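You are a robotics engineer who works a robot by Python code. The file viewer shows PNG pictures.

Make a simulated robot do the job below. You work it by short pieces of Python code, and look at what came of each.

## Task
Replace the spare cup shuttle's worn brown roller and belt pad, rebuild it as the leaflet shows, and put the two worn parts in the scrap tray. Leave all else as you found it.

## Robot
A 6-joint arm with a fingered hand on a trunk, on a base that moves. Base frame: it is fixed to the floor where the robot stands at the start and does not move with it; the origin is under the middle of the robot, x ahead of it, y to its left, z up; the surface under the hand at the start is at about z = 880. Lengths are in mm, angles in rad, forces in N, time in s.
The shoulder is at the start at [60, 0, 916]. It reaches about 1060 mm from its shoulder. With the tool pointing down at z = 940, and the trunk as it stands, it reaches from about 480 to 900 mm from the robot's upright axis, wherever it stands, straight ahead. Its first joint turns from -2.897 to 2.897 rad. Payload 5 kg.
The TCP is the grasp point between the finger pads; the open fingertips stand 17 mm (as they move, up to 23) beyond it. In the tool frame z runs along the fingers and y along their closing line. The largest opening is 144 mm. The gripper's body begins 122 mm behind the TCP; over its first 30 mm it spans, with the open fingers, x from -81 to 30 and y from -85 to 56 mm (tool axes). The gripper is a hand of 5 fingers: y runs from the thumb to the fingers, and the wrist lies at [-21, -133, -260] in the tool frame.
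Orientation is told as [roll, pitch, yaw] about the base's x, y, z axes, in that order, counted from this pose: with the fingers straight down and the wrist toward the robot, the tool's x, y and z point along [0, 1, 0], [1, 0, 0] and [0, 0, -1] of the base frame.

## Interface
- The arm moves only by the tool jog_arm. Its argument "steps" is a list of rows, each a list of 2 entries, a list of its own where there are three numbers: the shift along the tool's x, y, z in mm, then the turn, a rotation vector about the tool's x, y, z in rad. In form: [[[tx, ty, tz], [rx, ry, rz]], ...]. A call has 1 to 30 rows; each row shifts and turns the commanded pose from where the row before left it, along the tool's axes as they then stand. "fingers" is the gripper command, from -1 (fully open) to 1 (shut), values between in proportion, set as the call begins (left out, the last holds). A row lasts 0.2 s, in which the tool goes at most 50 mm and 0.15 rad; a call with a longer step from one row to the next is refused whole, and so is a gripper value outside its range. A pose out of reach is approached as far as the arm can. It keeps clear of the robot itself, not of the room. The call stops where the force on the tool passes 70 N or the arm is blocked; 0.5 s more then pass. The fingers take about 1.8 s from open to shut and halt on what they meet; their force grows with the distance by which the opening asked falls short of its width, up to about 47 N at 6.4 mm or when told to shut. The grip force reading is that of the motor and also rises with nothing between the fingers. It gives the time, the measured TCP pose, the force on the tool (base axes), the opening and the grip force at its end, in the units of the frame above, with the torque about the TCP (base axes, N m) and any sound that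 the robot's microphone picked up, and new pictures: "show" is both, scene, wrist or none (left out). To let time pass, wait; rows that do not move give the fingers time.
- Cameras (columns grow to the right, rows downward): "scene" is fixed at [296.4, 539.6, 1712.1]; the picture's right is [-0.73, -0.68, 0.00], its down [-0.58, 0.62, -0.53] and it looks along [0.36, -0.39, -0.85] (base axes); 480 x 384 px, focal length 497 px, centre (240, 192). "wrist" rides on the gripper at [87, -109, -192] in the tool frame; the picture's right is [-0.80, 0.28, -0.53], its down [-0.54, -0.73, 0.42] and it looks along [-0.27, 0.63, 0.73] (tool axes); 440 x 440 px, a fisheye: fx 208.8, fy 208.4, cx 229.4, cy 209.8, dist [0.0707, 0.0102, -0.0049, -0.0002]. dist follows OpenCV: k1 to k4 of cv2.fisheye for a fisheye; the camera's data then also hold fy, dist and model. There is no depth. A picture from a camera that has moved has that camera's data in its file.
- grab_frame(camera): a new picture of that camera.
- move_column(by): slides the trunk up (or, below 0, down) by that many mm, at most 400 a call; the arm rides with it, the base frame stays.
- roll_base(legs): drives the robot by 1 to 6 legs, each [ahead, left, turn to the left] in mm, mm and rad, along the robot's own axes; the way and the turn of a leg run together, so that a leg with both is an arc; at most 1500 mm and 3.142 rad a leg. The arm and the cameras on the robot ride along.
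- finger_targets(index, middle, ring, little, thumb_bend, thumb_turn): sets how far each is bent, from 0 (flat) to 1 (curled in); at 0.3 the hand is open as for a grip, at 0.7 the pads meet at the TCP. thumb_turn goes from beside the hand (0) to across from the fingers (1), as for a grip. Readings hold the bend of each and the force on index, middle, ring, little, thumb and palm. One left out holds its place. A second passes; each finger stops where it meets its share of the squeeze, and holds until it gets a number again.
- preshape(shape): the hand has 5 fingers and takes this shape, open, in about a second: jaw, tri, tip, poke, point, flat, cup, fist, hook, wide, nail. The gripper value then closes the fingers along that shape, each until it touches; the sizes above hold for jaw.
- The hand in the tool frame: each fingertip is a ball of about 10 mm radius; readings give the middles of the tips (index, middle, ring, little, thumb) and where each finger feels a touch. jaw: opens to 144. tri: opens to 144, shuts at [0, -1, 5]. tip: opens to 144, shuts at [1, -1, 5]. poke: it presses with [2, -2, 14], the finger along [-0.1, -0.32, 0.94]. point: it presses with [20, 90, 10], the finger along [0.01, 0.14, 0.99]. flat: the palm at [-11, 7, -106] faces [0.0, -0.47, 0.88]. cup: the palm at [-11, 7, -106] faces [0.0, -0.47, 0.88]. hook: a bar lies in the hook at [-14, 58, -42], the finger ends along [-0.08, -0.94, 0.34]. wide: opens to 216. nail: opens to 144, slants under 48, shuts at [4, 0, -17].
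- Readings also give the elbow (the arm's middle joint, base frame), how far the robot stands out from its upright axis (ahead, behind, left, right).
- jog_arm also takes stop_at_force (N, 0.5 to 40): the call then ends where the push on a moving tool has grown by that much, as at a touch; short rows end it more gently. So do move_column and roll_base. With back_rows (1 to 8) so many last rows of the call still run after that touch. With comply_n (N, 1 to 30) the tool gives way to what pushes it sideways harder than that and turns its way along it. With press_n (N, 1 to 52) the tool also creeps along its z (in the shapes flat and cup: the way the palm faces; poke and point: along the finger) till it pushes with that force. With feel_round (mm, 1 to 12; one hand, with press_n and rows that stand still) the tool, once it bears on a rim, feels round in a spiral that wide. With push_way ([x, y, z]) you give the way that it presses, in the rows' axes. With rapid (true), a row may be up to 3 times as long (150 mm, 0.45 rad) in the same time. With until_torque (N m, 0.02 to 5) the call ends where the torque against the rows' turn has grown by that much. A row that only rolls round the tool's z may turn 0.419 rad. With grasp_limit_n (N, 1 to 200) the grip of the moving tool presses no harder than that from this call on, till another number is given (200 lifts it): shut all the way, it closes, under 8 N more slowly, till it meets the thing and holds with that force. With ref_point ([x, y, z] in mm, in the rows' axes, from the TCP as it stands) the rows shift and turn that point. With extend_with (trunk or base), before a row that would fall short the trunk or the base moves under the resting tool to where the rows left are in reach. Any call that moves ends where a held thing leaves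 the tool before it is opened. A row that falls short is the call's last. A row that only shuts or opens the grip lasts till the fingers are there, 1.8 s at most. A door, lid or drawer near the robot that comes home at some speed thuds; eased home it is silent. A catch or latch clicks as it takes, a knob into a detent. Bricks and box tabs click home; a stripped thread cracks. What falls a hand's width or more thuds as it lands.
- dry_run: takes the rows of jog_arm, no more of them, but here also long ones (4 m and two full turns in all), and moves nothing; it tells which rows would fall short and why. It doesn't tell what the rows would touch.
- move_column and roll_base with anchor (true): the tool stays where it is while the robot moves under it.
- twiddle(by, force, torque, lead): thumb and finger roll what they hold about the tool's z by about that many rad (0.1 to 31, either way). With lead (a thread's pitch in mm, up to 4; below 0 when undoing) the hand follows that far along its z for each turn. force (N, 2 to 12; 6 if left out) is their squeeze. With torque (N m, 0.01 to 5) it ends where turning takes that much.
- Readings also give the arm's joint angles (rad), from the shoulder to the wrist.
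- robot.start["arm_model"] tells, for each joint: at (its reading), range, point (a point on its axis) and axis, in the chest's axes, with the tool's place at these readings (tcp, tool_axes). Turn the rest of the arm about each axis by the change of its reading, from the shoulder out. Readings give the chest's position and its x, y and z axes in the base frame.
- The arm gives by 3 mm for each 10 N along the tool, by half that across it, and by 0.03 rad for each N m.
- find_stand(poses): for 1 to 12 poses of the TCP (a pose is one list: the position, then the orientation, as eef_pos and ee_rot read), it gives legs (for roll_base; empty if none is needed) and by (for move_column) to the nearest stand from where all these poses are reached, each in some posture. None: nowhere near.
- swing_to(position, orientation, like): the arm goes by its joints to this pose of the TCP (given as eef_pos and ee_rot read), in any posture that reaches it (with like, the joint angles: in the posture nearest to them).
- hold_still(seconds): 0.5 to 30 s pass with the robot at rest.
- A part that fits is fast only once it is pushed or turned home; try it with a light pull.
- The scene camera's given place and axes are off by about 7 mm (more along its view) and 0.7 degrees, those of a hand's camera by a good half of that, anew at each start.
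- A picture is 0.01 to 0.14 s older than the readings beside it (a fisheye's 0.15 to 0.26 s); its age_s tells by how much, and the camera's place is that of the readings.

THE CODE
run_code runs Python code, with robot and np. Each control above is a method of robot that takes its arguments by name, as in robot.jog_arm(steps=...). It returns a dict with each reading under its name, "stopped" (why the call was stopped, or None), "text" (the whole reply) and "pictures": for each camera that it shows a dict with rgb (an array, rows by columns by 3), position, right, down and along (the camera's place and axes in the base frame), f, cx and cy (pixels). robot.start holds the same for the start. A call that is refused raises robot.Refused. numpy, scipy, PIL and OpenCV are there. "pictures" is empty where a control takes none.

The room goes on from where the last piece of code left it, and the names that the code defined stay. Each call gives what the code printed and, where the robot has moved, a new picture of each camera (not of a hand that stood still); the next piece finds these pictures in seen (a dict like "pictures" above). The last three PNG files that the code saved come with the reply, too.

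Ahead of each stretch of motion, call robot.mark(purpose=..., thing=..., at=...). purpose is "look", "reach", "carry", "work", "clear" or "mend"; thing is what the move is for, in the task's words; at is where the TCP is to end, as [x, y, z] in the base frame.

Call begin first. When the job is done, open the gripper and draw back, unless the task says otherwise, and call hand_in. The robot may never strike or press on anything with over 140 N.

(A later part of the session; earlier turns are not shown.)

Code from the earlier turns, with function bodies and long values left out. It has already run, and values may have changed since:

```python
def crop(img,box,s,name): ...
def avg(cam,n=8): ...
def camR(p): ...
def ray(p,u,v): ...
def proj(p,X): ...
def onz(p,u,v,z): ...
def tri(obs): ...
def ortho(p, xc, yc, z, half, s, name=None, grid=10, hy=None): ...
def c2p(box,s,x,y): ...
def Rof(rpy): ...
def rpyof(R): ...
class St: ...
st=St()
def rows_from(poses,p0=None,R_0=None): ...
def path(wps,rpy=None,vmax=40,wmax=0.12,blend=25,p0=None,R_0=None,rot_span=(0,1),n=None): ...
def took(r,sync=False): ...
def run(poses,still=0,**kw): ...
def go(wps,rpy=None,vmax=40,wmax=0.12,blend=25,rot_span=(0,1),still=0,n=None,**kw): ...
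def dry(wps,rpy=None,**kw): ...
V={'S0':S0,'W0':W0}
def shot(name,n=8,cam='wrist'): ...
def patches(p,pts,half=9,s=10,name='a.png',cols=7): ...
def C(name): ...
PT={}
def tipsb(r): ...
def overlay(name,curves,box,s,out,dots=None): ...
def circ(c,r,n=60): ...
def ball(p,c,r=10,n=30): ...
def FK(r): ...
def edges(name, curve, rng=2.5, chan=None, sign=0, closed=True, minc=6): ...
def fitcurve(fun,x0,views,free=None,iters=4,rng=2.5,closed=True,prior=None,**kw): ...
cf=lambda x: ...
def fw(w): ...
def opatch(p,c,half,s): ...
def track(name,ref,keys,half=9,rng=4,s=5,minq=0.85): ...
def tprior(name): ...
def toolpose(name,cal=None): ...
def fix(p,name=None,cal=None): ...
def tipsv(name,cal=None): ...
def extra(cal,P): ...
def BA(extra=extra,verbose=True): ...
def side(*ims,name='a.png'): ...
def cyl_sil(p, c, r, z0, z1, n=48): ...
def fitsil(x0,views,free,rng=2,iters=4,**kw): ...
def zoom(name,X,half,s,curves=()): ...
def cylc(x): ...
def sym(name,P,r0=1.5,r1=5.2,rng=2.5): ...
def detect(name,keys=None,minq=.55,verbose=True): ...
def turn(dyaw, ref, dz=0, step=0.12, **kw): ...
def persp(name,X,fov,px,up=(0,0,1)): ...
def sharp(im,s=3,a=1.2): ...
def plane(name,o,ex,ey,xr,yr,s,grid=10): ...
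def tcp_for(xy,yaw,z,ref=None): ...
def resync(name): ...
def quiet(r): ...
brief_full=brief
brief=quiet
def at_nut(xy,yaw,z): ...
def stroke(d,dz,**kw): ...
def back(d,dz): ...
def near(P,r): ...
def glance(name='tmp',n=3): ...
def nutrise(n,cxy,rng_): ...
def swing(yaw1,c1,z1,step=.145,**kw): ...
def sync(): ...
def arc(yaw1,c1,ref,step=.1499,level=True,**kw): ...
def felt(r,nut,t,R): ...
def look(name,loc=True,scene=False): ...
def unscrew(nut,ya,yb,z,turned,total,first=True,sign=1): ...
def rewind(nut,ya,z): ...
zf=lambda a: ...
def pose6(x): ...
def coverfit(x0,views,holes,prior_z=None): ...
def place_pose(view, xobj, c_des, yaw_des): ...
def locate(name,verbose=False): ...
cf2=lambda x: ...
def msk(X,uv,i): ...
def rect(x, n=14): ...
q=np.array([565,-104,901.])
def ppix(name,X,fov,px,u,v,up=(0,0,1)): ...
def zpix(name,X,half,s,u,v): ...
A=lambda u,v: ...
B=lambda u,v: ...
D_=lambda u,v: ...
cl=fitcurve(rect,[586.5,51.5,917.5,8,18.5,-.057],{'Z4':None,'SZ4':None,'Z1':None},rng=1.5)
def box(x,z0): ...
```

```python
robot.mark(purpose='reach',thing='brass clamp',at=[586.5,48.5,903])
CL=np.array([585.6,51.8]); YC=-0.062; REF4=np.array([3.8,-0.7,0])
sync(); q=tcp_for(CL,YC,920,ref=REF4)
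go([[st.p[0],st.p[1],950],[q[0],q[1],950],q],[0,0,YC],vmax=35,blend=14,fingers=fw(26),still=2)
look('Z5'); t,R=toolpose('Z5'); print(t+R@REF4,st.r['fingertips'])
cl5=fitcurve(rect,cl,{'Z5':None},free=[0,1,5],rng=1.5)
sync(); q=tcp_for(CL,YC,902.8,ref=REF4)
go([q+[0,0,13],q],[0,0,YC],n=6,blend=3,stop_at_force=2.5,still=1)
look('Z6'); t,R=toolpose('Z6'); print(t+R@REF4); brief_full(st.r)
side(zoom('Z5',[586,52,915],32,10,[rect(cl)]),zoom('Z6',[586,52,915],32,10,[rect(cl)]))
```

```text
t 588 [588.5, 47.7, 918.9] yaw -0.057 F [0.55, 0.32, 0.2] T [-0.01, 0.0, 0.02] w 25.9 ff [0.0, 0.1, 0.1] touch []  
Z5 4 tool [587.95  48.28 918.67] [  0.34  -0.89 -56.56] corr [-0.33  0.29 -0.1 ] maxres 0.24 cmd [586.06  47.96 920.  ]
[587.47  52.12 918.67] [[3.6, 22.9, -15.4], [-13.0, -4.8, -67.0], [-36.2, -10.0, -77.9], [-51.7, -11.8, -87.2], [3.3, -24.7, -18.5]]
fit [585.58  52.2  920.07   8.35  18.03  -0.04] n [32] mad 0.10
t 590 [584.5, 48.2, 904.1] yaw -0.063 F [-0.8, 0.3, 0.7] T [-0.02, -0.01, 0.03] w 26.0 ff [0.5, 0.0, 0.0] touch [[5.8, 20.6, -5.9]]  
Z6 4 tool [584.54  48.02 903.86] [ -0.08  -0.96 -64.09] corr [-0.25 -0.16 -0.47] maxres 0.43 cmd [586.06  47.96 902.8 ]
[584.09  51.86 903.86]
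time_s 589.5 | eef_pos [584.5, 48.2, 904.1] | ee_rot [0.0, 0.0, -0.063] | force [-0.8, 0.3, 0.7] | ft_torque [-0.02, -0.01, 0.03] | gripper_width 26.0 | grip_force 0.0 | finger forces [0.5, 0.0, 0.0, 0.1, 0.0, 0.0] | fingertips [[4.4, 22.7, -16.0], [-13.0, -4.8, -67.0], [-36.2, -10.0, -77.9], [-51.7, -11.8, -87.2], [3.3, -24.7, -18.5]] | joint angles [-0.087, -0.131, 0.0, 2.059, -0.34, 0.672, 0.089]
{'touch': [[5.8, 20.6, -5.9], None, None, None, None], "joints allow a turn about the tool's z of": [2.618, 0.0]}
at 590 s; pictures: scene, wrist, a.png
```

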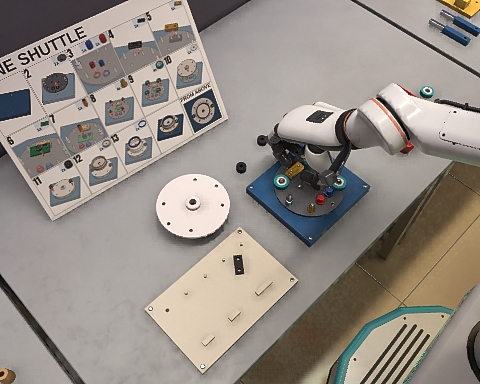

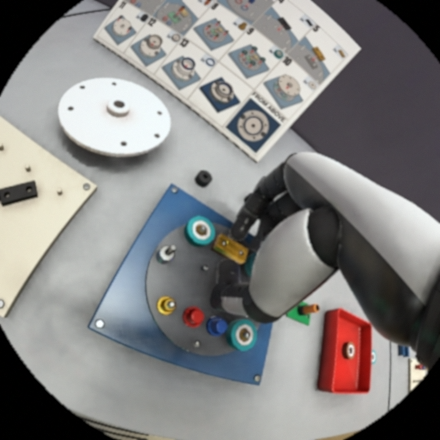

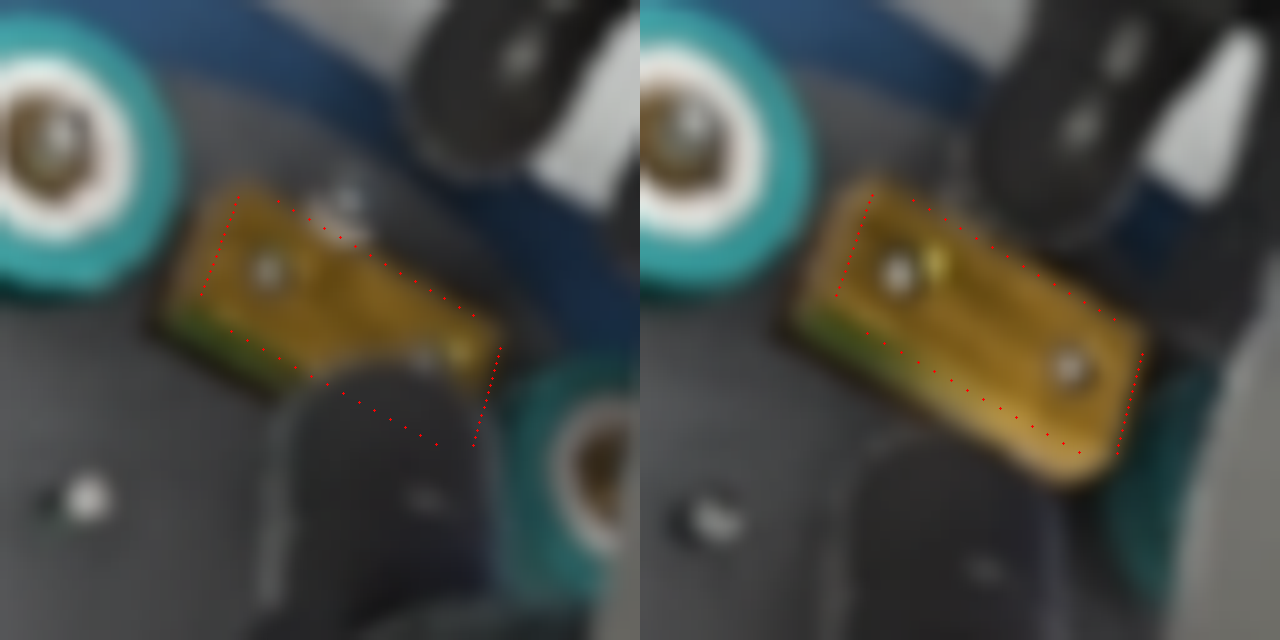

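```python
sync()
go([st.p+[1.2,0,-0.6]],n=1,still=1,fingers=fw(21))
run([],still=1,fingers=1,grasp_limit_n=9)
run([],still=2); brief_full(st.r)
look('Z7'); CLAMP_GRIP=toolpose('Z7')
robot.mark(purpose='carry',thing='brass clamp',at=[477,264,887])
sync(); go([st.p+[0,0,17]],n=6,stop_at_force=3,still=1)
look('Z8',scene=True)
side(zoom('Z7',[586,52,915],32,10,[rect(cl)]),zoom('Z8',[586,52,925],32,10))
zoom('SZ8',[586,54,920],30,14).save('b.png')
```

```text
t 590 [585.9, 47.4, 903.1] yaw -0.063 F [0.9, 0.1, 0.1] T [0.02, 0.01, 0.0] w 18.1 ff [1.2, 0.1, 1.2] touch [[3.6, 7.9, -16.5], [4.5, -8.8, -17.0]]  
t 592 [585.8, 47.4, 903.4] yaw -0.063 F [-0.12, -0.02, 0.24] T [-0.01, -0.02, -0.02] w 13.1 ff [5.6, 0.0, 6.0] touch [[4.1, 8.3, -16.1], [3.8, -8.7, -15.7]]  
t 592 [586.0, 47.3, 903.6] yaw -0.065 F [0.09, 0.04, 0.51] T [0.0, -0.01, 0.02] w 12.3 ff [7.1, 0.0, 6.8] touch [[4.0, 7.6, -15.3], [3.2, -8.1, -15.4]]  
time_s 592.0 | eef_pos [586.0, 47.3, 903.6] | ee_rot [-0.002, -0.001, -0.065] | force [0.0, -1.1, 1.6] | ft_torque [0.0, -0.01, 0.02] | gripper_width 12.3 | grip_force 9.0 | finger forces [7.1, 0.0, 0.0, 0.1, 6.8, 0.1] | fingertips [[4.0, 14.8, -15.6], [-11.7, -3.2, -83.6], [-35.5, -7.5, -92.7], [-51.5, -7.7, -99.3], [3.1, -17.0, -18.7]] | joint angles [-0.086, -0.126, 0.0, 2.054, -0.337, 0.67, 0.087]
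{'mean force': [0.09, 0.04, 0.51], 'touch': [[4.0, 7.6, -15.3], None, None, None, [3.2, -8.1, -15.4]], "joints allow a turn about the tool's z of": [2.618, 0.0]}
Z7 4 tool [586.24  47.67 903.33] [ -1.05  -1.45 -64.72] corr [ 0.06  0.45 -0.57] maxres 0.19 cmd [585.74  48.02 903.26]
t 594 [586.0, 46.8, 919.4] yaw -0.065 F [0.1, 0.0, 0.0] T [-0.02, -0.04, 0.01] w 11.8 ff [6.7, 0.1, 6.4] touch [[3.9, 7.8, -14.0], [2.9, -7.5, -15.5]]  
Z8 4 tool [585.68  47.47 919.39] [ -0.13  -3.52 -63.69] corr [-0.1  -0.42 -0.95] maxres 0.75 cmd [586.24  47.68 920.34]
at 594 s; pictures: scene, wrist, a.png, b.png
```

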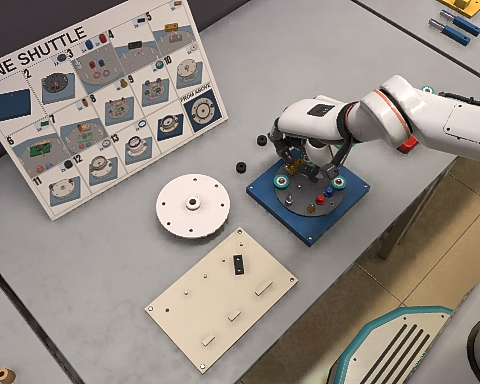

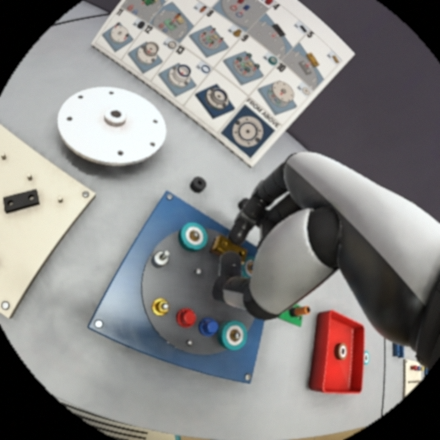

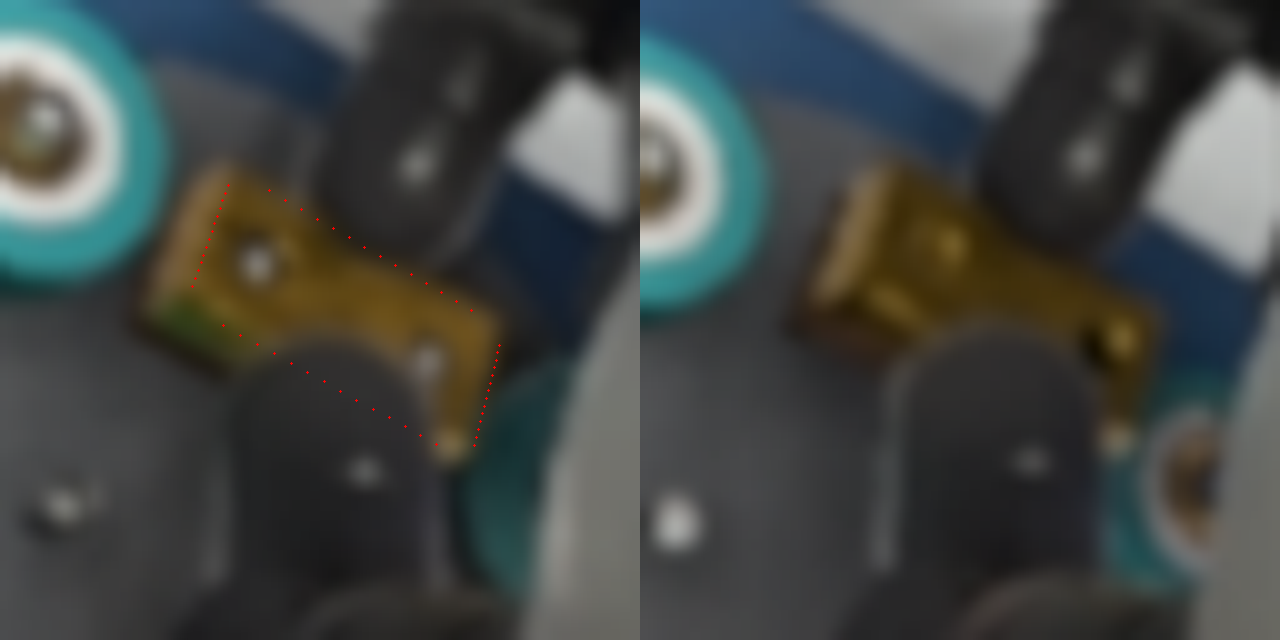

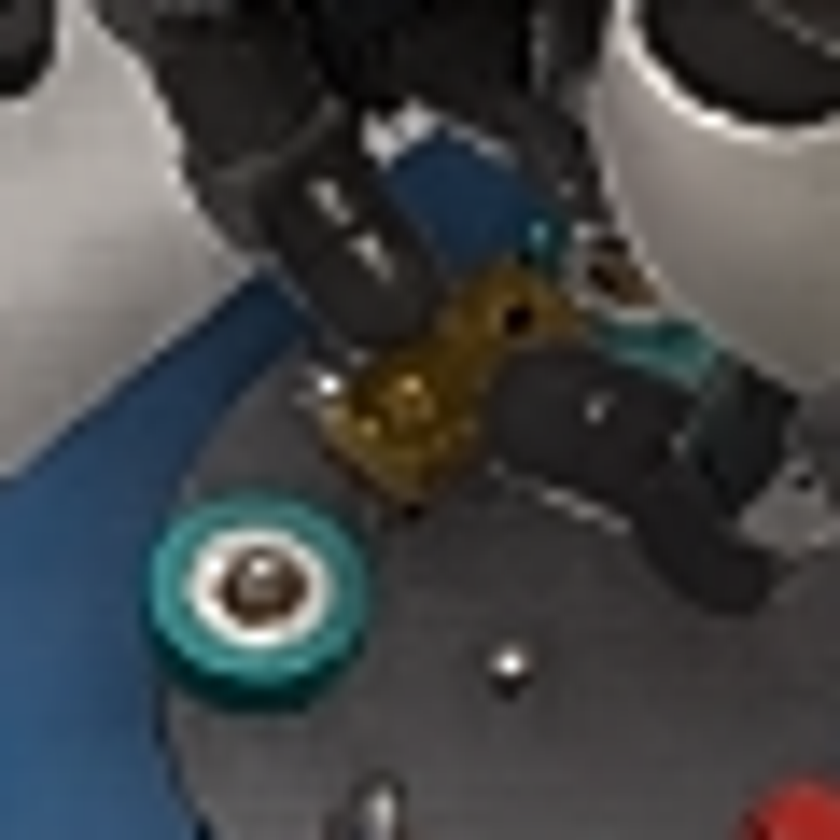

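```python
sync(); RIB=np.array([476.2,267.7]); q=tcp_for(RIB,-0.055,897,ref=REF4)
go([[st.p[0],st.p[1],952],[q[0],q[1],952],q],[0,0,-0.055],vmax=35,blend=18,still=2)
look('A1',scene=True); t,R=toolpose('A1'); print(t+R@REF4)
rib=np.array([*RIB,894.5,4,17.5,-.055])
side(zoom('Z8',[586,52,925],32,10),zoom('A1',[476,268,903],32,10,[rect(rib)]))
zoom('SA1',[476,268,903],30,14,[rect(rib)]).save('b.png')
zoom('SA1',[575,53,910],35,14).save('c.png')
```

```text
t 596 [478.2, 264.8, 898.3] yaw -0.057 F [-0.32, 0.44, -0.36] T [0.03, 0.0, 0.01] w 11.8 ff [6.6, 0.1, 6.3] touch [[3.7, 8.3, -14.8], [4.3, -7.9, -14.7]]  
A1 4 tool [477.77 264.25 897.76] [ -9.07   4.46 -58.17] corr [-0.48 -0.8  -0.74] maxres 0.60 cmd [476.69 263.87 897.  ]
[477.3  268.08 897.73]
at 596 s; pictures: scene, wrist, a.png, b.png, c.png
```

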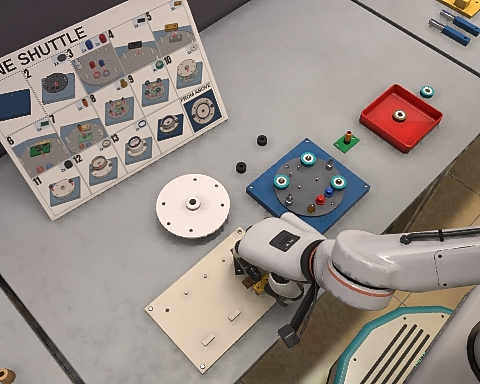

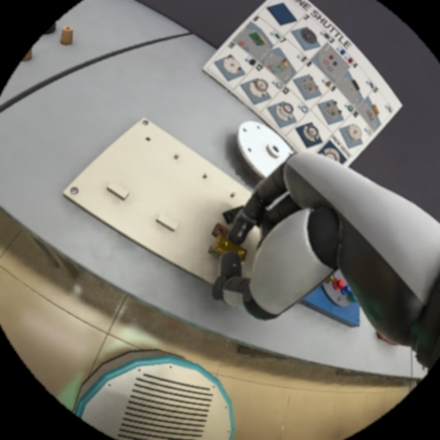

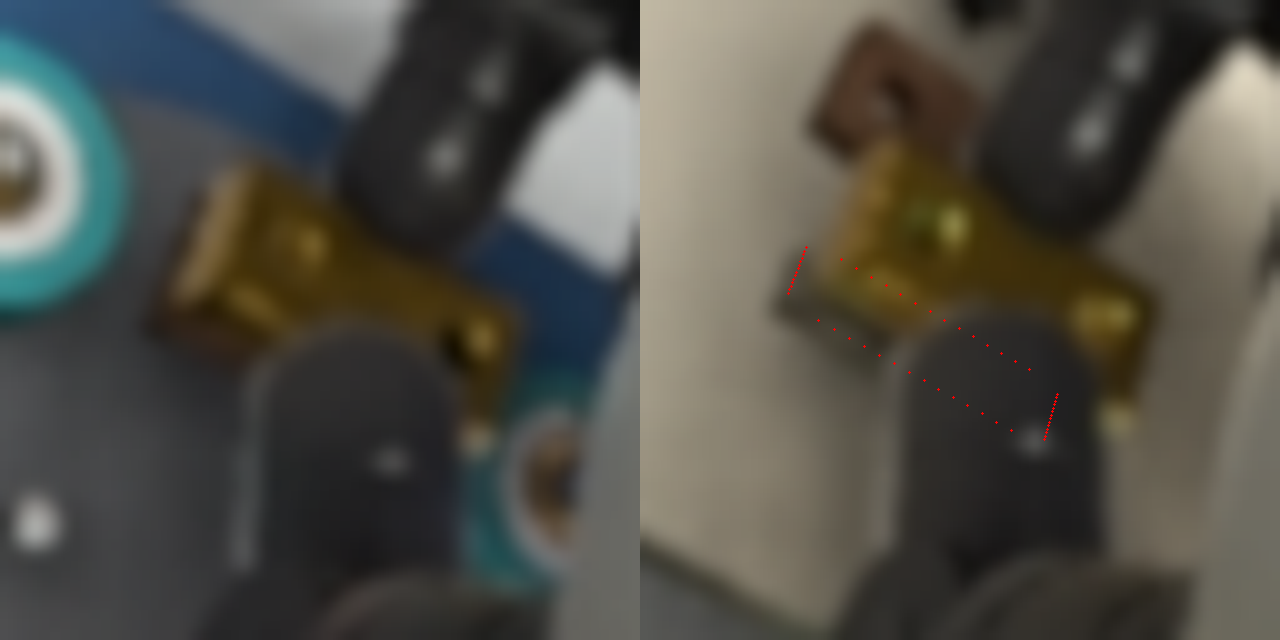

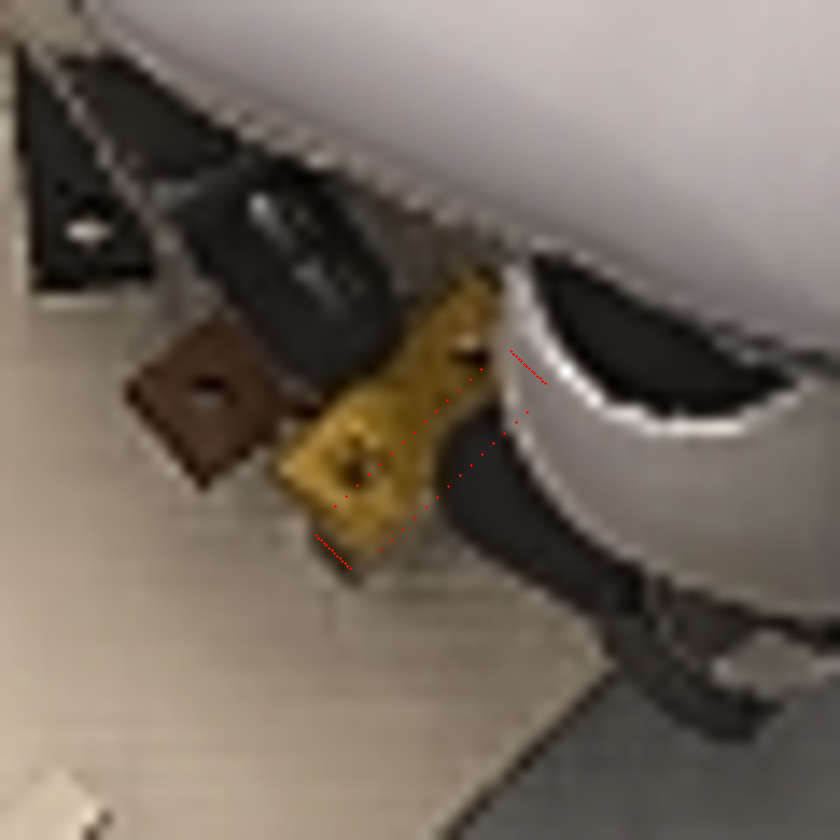

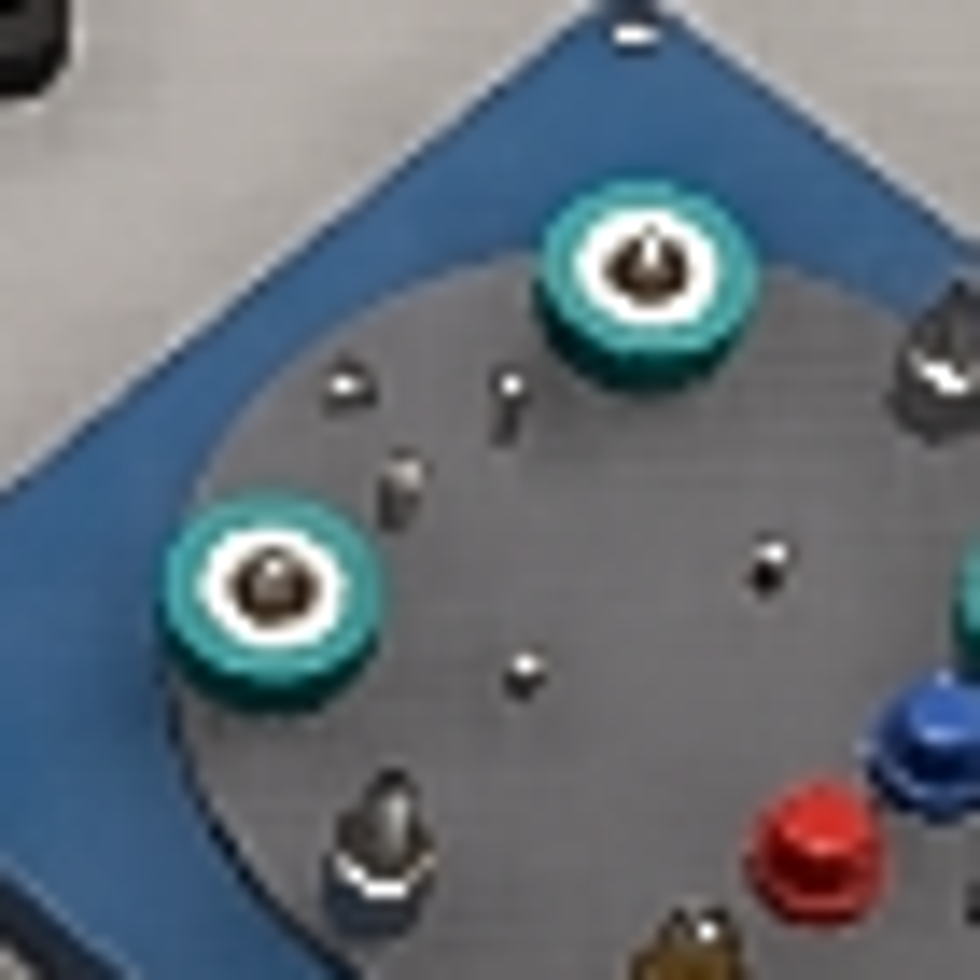

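```python
side(ortho(C('SZ4'),495,315,894.5,50,5.2,grid=10,hy=60),ortho(C('A1'),495,315,894.5,50,5.2,grid=10,hy=60),name='a.png')
ortho(C('SA1'),495,295,894,50,8,grid=10,hy=70).save('b.png')
```

```text
at 596 s; pictures: a.png, b.png
```

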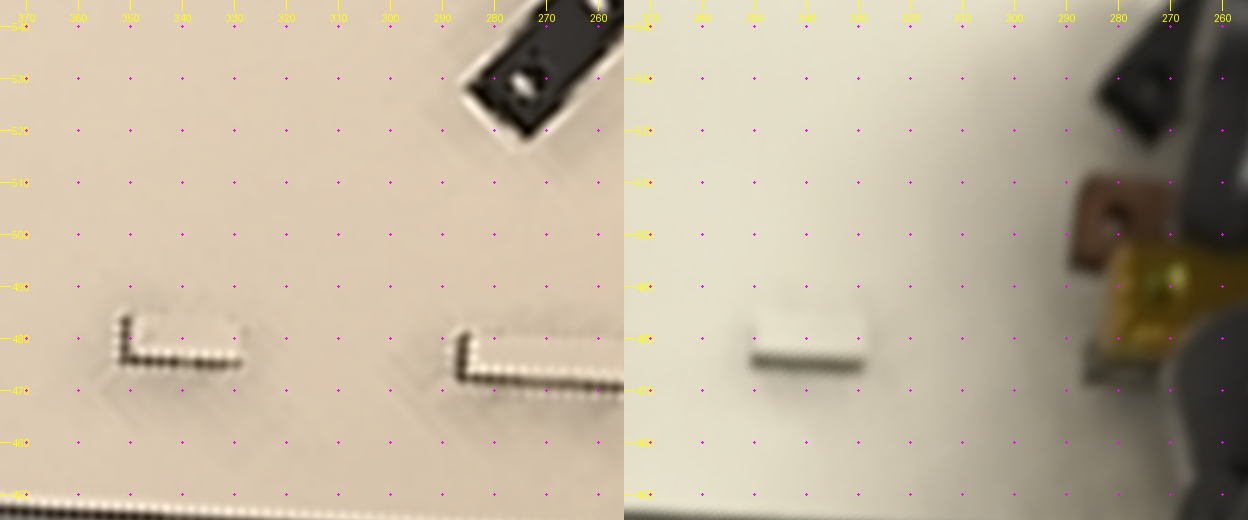

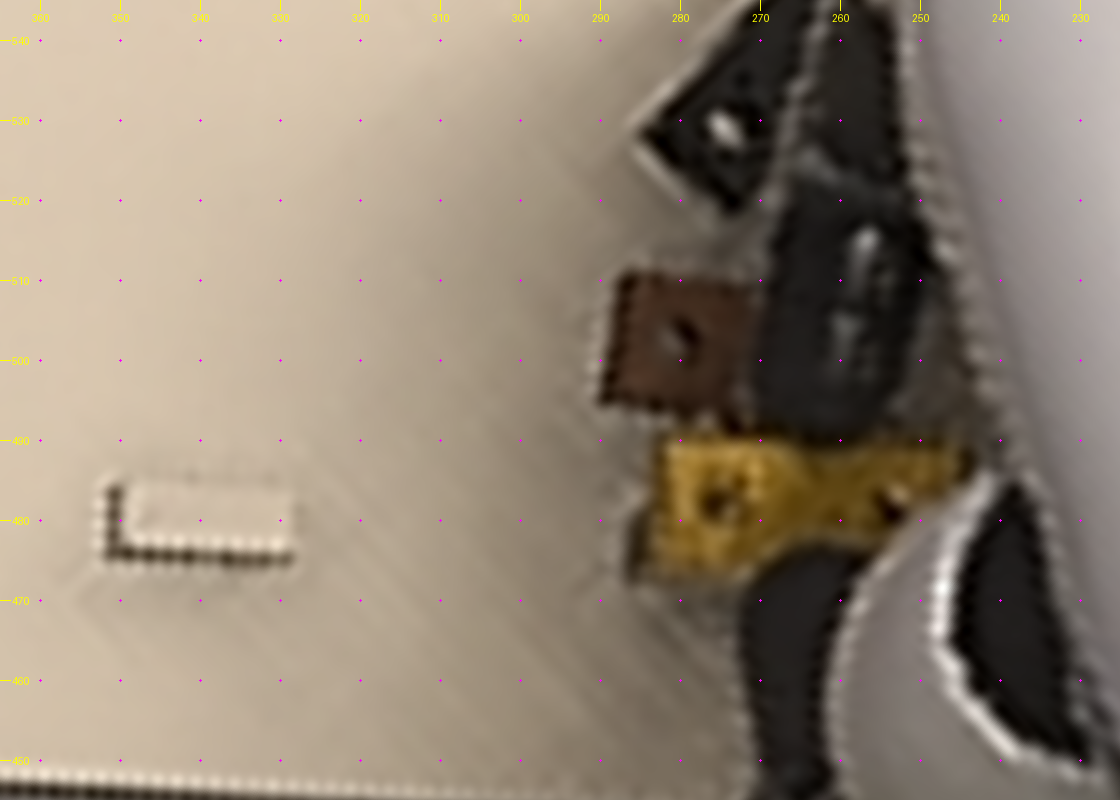

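```python
robot.mark(purpose='carry',thing='brass clamp',at=[481,335.5,887])
sync(); RIB=np.array([480.2,339.2]); q=tcp_for(RIB,-0.055,895,ref=REF4)
go([[st.p[0],st.p[1]+10,904],[q[0],q[1]-10,904],q],[0,0,-0.055],vmax=22,blend=8,still=2)
t,R=sync(); err=np.r_[RIB,0]-(t+R@REF4); err[2]=0; print(err)
go([st.p+err*.8+[0,0,-4],st.p+err*.8+[0,0,-10.5]],n=6,blend=1,stop_at_force=2.2,still=1)
look('A2',scene=True); t,R=toolpose('A2'); print(t+R@REF4); brief_full(st.r)
rib=np.array([*RIB,894.5,4,10.5,-.055])
side(zoom('A1',[476,268,903],32,10),zoom('A2',[480,339,900],32,10,[rect(rib)]))
zoom('SA2',[490,305,898],45,11,[rect(rib)]).save('b.png')
```

```text
t 598 [478.9, 335.4, 896.9] yaw -0.052 F [0.1, 0.58, -0.66] T [0.0, -0.04, 0.02] w 11.8 ff [6.6, 0.1, 6.3] touch [[3.7, 7.7, -15.8], [3.3, -8.0, -14.9]]  
[ 1.82 -0.33  0.  ]
t 600 [480.7, 334.7, 887.1] yaw -0.052 F [-0.1, 0.3, 1.0] T [0.02, 0.04, 0.01] w 11.9 ff [6.9, 0.0, 6.3] touch [[4.0, 8.2, -16.0], [3.5, -7.6, -15.8]]  stopped in row 6: the force on the tool changed by as much as was asked; the commanded pose now lies on the row's line, as far along as the tool got
A2 5 tool [480.94 335.29 887.71] [  6.81  -2.95 -51.57] corr [0.22 0.13 0.18] maxres 0.52 cmd [480.7 334.7 887.1]
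[480.44 339.12 887.73]
time_s 599.8 | eef_pos [480.7, 334.7, 887.1] | ee_rot [0.006, -0.003, -0.052] | force [-0.1, 0.3, 1.0] | ft_torque [0.02, 0.04, 0.01] | gripper_width 11.9 | grip_force 8.9 | finger forces [6.9, 0.0, 0.0, 0.1, 6.3, 0.0] | fingertips [[4.0, 14.8, -15.6], [-11.7, -3.2, -83.6], [-35.5, -7.5, -92.7], [-51.5, -7.7, -99.3], [4.4, -16.9, -19.5]] | joint angles [-0.84, -0.016, 0.0, 1.981, -0.934, 0.99, 1.0]
STOPPED: stopped in row 6: the force on the tool changed by as much as was asked; the commanded pose now lies on the row's line, as far along as the tool got
{'touch': [[4.0, 8.2, -16.0], None, None, None, [3.5, -7.6, -15.8]], "joints allow a turn about the tool's z of": [2.094, -0.524], 'stopped in row 6': "the force on the tool changed by as much as was asked; the commanded pose now lies on the row's line, as far along as the tool got"}
at 600 s; pictures: scene, wrist, a.png, b.png
```

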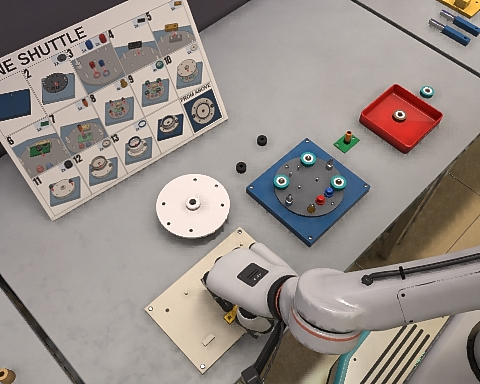

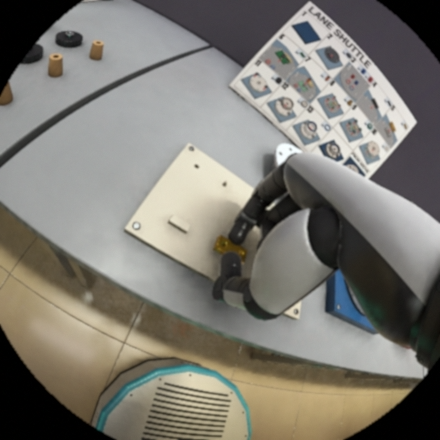

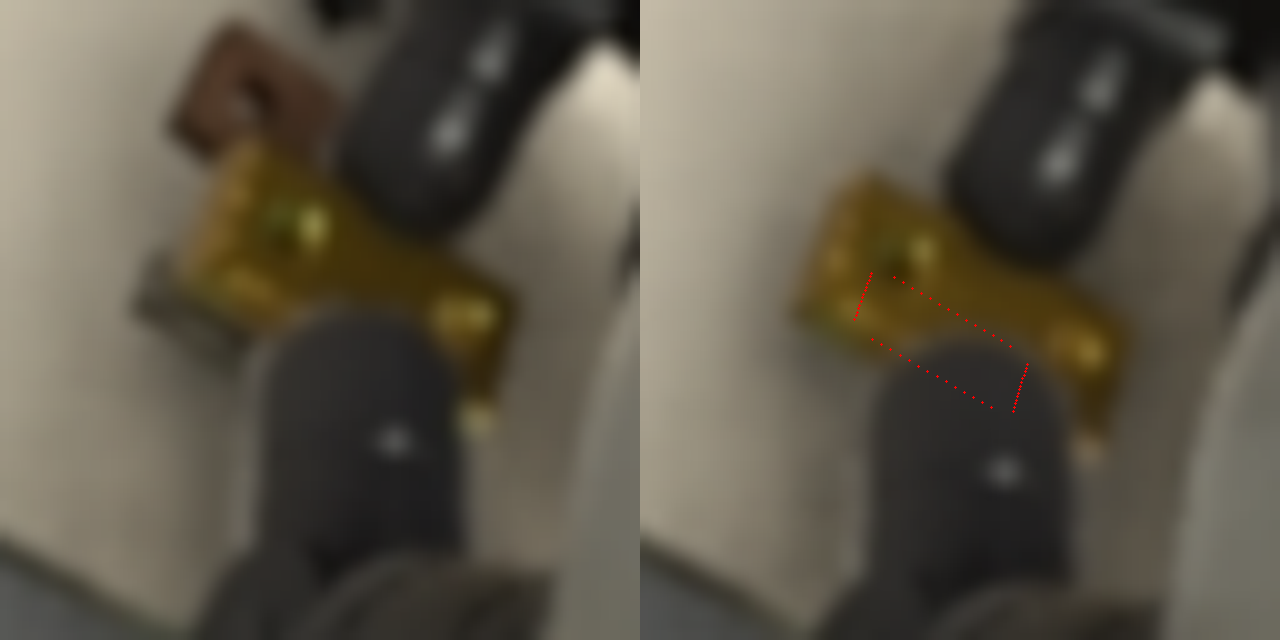

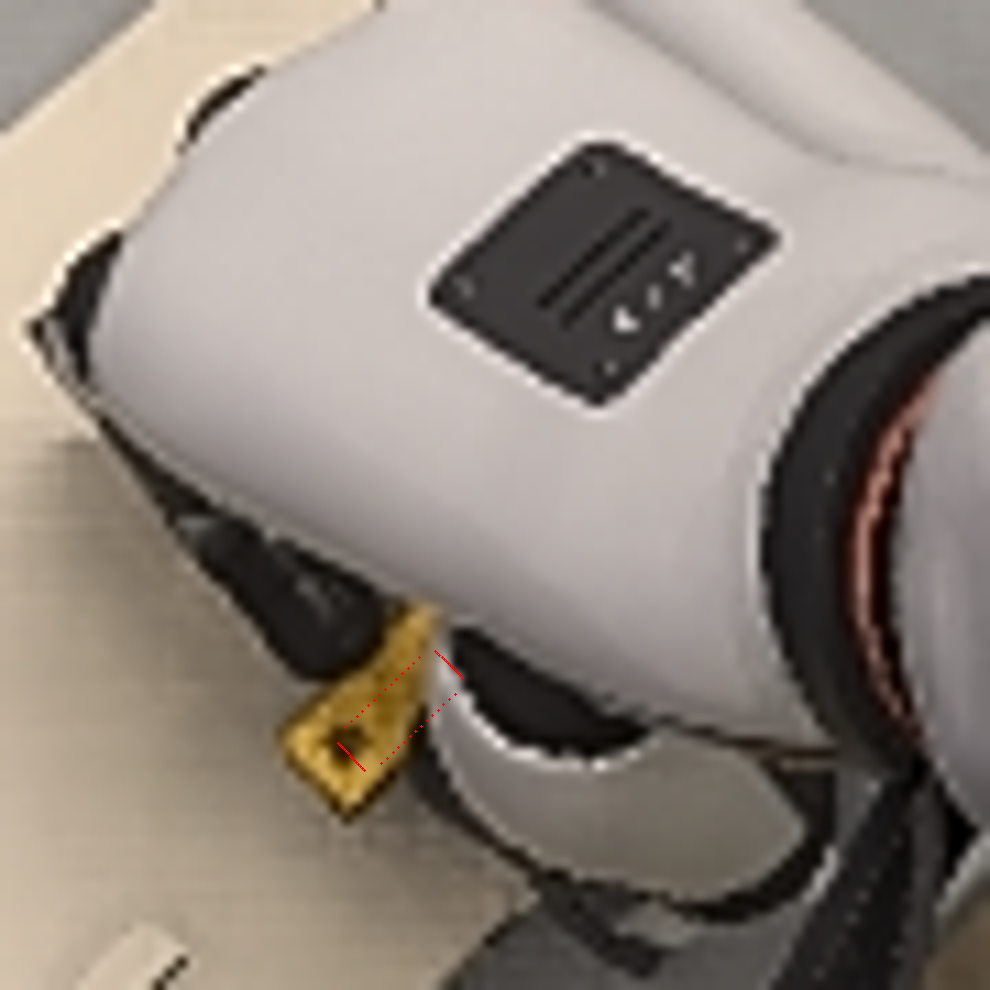

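```python
import inspect
from PIL import Image
import cv2
print(type(V['A2']), V['A2'].keys() if isinstance(V['A2'],dict) else '')
im=V['A2']['rgb']; 
Image.fromarray(np.clip(im,0,255).astype(np.uint8)).resize((880,880),Image.LANCZOS).save('w.png')
im=V['SA2']['rgb']; 
Image.fromarray(np.clip(im,0,255).astype(np.uint8)).resize((1200,960),Image.LANCZOS).save('s.png')
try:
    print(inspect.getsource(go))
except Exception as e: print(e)
import dis
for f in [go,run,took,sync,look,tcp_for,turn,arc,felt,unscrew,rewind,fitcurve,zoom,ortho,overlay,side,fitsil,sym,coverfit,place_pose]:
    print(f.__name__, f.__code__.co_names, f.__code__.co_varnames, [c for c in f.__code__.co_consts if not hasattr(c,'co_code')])
```

```text
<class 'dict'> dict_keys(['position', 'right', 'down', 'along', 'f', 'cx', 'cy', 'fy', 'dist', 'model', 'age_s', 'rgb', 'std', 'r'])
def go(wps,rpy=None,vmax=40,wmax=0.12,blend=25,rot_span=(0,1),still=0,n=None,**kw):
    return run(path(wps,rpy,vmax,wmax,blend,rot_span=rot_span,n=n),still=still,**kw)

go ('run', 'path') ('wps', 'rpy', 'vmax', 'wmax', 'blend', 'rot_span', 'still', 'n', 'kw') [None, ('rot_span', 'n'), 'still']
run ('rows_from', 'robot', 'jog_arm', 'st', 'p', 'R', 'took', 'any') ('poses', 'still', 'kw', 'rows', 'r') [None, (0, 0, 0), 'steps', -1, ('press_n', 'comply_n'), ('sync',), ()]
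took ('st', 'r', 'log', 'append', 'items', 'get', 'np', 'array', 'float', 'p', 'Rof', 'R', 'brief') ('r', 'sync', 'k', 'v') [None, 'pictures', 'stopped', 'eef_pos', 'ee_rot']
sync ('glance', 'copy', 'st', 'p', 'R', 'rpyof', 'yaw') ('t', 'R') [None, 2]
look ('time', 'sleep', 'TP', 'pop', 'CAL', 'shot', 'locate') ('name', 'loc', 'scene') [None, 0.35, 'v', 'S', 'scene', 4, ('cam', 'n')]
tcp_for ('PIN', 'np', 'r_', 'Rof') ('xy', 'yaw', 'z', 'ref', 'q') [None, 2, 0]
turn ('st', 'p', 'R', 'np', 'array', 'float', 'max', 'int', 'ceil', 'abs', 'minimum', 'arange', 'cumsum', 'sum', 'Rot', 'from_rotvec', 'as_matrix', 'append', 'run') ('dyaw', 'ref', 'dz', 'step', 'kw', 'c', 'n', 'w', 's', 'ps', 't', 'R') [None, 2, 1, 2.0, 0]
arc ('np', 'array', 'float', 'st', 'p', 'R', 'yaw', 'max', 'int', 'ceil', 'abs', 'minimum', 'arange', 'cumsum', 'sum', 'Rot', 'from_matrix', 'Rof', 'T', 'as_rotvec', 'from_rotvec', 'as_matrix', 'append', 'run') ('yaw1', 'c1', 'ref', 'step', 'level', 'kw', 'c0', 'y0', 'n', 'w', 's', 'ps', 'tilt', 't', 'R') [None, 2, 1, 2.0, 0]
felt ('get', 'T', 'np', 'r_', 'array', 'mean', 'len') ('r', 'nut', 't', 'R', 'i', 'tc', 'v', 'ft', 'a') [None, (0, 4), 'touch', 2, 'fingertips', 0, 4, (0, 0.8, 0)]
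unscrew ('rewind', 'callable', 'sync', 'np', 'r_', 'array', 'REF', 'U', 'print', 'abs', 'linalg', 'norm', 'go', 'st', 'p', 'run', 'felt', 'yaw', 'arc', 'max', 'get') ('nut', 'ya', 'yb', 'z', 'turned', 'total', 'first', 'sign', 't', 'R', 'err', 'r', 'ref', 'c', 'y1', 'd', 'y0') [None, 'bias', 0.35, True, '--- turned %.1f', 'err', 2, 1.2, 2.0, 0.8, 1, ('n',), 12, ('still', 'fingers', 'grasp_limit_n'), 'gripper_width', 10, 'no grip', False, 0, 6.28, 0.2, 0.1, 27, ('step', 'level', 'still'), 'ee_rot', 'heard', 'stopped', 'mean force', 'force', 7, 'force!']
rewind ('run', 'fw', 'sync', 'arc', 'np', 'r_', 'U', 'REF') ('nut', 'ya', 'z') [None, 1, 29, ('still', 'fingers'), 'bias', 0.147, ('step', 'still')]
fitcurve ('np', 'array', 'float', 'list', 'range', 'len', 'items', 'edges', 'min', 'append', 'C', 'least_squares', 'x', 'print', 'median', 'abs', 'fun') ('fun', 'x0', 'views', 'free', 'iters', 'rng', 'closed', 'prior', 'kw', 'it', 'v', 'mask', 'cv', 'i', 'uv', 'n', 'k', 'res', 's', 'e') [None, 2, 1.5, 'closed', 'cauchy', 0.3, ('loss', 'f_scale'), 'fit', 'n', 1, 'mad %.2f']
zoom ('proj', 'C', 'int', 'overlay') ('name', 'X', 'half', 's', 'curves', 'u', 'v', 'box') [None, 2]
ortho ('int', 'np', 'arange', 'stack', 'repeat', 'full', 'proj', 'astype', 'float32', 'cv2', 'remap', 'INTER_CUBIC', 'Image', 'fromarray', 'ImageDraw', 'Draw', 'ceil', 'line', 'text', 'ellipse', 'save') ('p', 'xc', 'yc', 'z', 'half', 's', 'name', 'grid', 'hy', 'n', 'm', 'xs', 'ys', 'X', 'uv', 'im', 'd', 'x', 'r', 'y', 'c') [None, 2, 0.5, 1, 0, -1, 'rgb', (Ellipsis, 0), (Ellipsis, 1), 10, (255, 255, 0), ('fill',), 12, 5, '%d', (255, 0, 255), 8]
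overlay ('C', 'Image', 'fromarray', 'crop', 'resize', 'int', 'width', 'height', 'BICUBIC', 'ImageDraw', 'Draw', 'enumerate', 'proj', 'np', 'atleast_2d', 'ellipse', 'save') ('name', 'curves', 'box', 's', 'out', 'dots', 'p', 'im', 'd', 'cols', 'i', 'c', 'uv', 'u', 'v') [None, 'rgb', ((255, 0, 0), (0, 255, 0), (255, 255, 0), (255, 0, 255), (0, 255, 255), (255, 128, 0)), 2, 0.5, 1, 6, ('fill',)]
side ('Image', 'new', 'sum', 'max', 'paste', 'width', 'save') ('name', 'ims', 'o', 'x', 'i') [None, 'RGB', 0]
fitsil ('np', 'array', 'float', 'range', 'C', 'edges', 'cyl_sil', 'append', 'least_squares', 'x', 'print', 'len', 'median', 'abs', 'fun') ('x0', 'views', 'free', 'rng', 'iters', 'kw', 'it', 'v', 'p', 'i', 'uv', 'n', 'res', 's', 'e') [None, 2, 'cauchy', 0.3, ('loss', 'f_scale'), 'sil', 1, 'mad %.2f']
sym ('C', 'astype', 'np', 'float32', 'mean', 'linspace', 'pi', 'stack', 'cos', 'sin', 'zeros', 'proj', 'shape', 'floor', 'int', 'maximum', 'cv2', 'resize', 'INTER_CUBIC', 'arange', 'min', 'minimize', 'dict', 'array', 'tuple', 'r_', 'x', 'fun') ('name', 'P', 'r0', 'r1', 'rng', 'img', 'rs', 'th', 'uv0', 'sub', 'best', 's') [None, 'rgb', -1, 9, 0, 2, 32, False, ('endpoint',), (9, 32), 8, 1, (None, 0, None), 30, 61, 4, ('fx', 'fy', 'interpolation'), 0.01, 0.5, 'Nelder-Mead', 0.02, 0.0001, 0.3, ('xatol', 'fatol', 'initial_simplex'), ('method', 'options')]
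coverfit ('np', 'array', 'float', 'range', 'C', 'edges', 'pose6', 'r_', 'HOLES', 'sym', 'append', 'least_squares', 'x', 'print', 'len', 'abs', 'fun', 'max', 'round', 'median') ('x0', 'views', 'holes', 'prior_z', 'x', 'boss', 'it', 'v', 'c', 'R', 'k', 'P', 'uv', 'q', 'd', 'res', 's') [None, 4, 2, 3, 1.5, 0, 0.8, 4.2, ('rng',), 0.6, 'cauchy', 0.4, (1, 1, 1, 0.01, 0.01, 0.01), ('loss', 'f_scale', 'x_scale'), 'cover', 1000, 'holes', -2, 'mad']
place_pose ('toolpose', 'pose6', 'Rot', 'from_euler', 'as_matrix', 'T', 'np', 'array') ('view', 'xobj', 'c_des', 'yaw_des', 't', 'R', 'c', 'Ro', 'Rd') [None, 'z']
at 600 s; pictures: w.png, s.png
```

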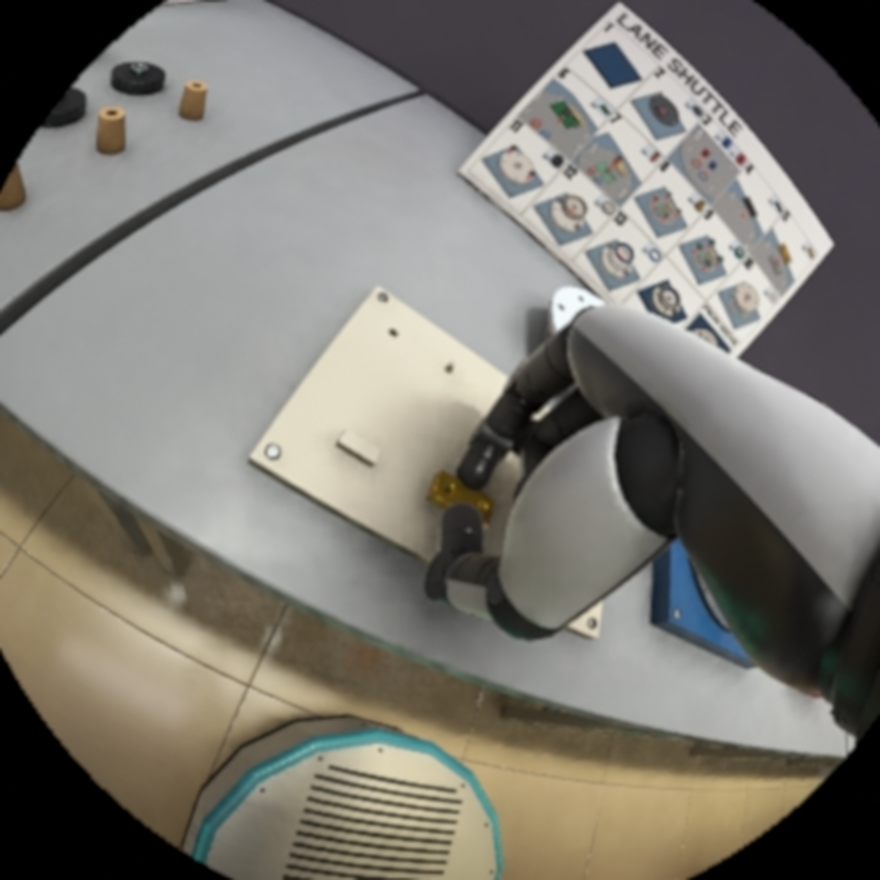

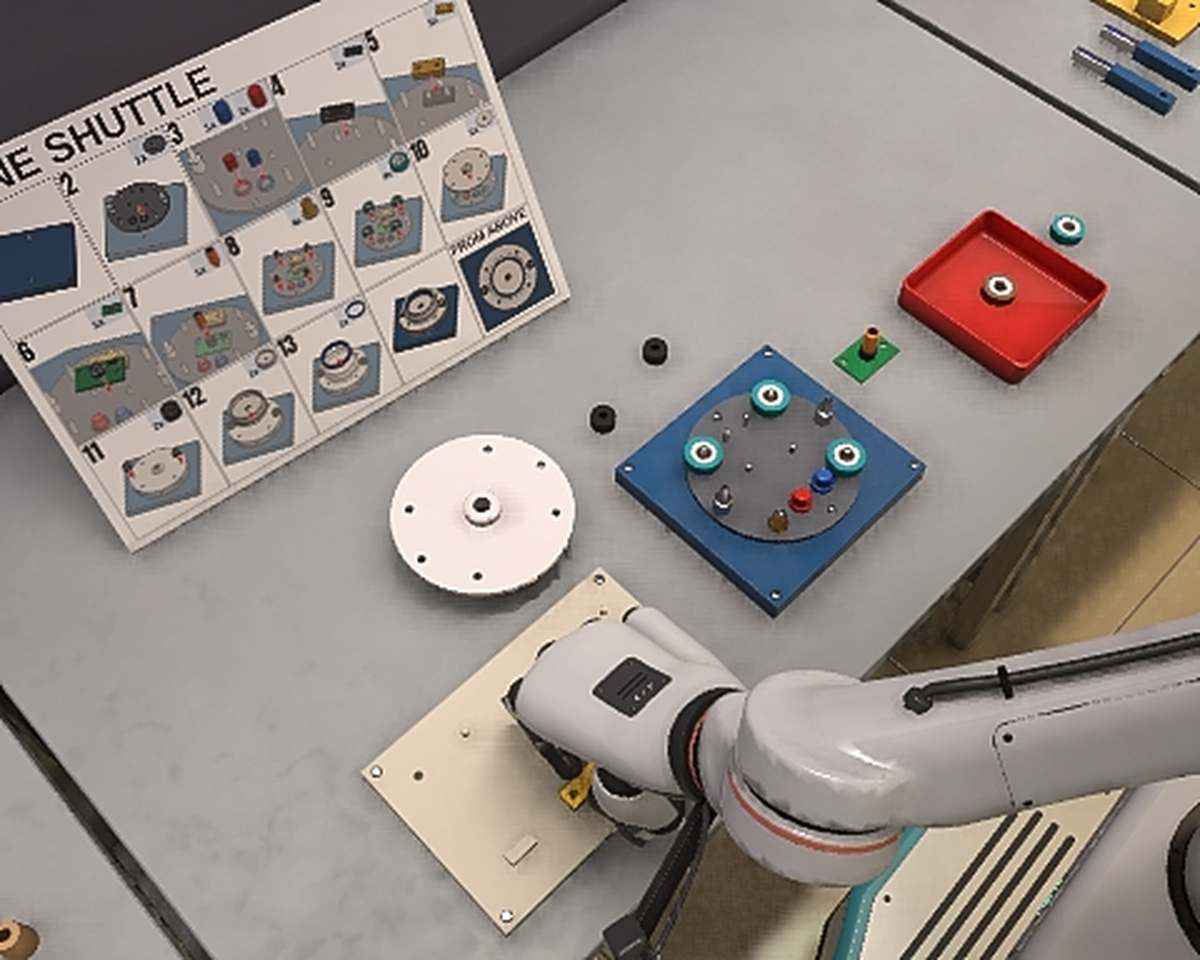

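```python
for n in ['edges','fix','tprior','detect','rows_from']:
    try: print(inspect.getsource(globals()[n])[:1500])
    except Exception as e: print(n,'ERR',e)
print(brief)
for v in ['A1','Z8','A2']: print(v, toolpose(v)[0], rpyof(toolpose(v)[1]))
a=ortho(C('A1'),520,290,892,80,5,grid=20)
b=ortho(C('SZ4'),520,290,892,80,5,grid=20)
side(a,b)
cands=[k for k in V if not k.startswith('S')]
for k in cands:
    try:
        p=C(k); d=np.linalg.norm(p['position']-[537.5,266.3,893]); uv=proj(p,np.array([537.5,266.3,893])); print(k,int(d),uv.round(),end=' | ')
    except Exception as e: pass
```

```text
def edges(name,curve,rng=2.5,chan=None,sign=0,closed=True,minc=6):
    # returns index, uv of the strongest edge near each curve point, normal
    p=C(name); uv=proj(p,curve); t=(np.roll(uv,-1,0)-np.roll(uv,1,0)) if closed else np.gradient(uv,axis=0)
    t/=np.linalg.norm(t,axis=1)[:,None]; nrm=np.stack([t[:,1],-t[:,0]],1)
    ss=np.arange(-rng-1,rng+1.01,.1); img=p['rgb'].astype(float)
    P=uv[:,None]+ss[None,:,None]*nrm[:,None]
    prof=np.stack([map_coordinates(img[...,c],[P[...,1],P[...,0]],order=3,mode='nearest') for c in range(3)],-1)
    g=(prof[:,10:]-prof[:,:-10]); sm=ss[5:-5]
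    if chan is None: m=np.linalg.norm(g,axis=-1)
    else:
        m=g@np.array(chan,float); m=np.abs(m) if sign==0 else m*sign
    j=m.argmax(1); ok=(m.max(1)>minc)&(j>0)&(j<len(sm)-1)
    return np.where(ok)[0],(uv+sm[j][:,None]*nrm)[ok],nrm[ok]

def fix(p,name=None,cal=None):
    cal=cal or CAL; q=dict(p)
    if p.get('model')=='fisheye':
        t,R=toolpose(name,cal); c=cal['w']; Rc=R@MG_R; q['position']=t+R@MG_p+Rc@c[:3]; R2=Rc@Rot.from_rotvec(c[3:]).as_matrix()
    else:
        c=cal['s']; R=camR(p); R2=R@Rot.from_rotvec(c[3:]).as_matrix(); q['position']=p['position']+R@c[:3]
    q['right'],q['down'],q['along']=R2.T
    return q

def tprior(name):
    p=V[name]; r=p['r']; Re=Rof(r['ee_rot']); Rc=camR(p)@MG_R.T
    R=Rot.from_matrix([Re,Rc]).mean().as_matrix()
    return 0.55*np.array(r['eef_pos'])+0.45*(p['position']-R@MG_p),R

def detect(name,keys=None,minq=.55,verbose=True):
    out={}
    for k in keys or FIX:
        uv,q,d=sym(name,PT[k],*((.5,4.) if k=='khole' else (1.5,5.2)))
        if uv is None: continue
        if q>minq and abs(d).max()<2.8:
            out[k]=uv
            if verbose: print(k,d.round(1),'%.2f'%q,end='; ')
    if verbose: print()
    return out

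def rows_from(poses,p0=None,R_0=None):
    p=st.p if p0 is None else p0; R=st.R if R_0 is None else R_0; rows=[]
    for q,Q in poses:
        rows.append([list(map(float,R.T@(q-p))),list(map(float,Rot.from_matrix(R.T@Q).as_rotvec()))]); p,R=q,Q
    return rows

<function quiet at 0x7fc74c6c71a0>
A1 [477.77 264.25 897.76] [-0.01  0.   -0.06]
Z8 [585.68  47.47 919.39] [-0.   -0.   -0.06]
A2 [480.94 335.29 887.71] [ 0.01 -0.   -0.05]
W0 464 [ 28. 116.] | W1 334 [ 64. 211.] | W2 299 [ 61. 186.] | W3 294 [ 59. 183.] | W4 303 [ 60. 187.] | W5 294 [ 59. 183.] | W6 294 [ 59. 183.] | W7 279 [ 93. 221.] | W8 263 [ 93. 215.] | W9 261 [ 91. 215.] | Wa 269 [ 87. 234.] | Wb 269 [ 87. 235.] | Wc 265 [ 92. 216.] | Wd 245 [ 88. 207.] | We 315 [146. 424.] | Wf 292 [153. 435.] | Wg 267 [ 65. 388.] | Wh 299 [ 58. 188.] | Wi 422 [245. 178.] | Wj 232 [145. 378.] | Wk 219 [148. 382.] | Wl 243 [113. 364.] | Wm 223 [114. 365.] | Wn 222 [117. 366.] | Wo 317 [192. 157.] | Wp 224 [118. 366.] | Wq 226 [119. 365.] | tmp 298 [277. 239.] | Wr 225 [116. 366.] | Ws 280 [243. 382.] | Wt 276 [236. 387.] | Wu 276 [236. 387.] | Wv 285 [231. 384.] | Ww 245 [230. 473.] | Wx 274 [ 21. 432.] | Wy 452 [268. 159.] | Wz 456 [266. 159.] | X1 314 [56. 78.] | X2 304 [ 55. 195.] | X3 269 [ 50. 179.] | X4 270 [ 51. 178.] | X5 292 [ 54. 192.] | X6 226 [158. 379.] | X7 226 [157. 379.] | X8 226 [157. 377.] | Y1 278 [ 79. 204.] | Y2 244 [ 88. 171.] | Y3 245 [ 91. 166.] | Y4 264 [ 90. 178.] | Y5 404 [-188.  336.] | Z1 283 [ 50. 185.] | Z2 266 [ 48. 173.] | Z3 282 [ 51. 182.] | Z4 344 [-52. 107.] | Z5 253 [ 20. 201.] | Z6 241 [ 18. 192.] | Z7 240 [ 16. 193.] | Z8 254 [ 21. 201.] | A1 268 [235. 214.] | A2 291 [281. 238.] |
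at 600 s; pictures: a.png
```

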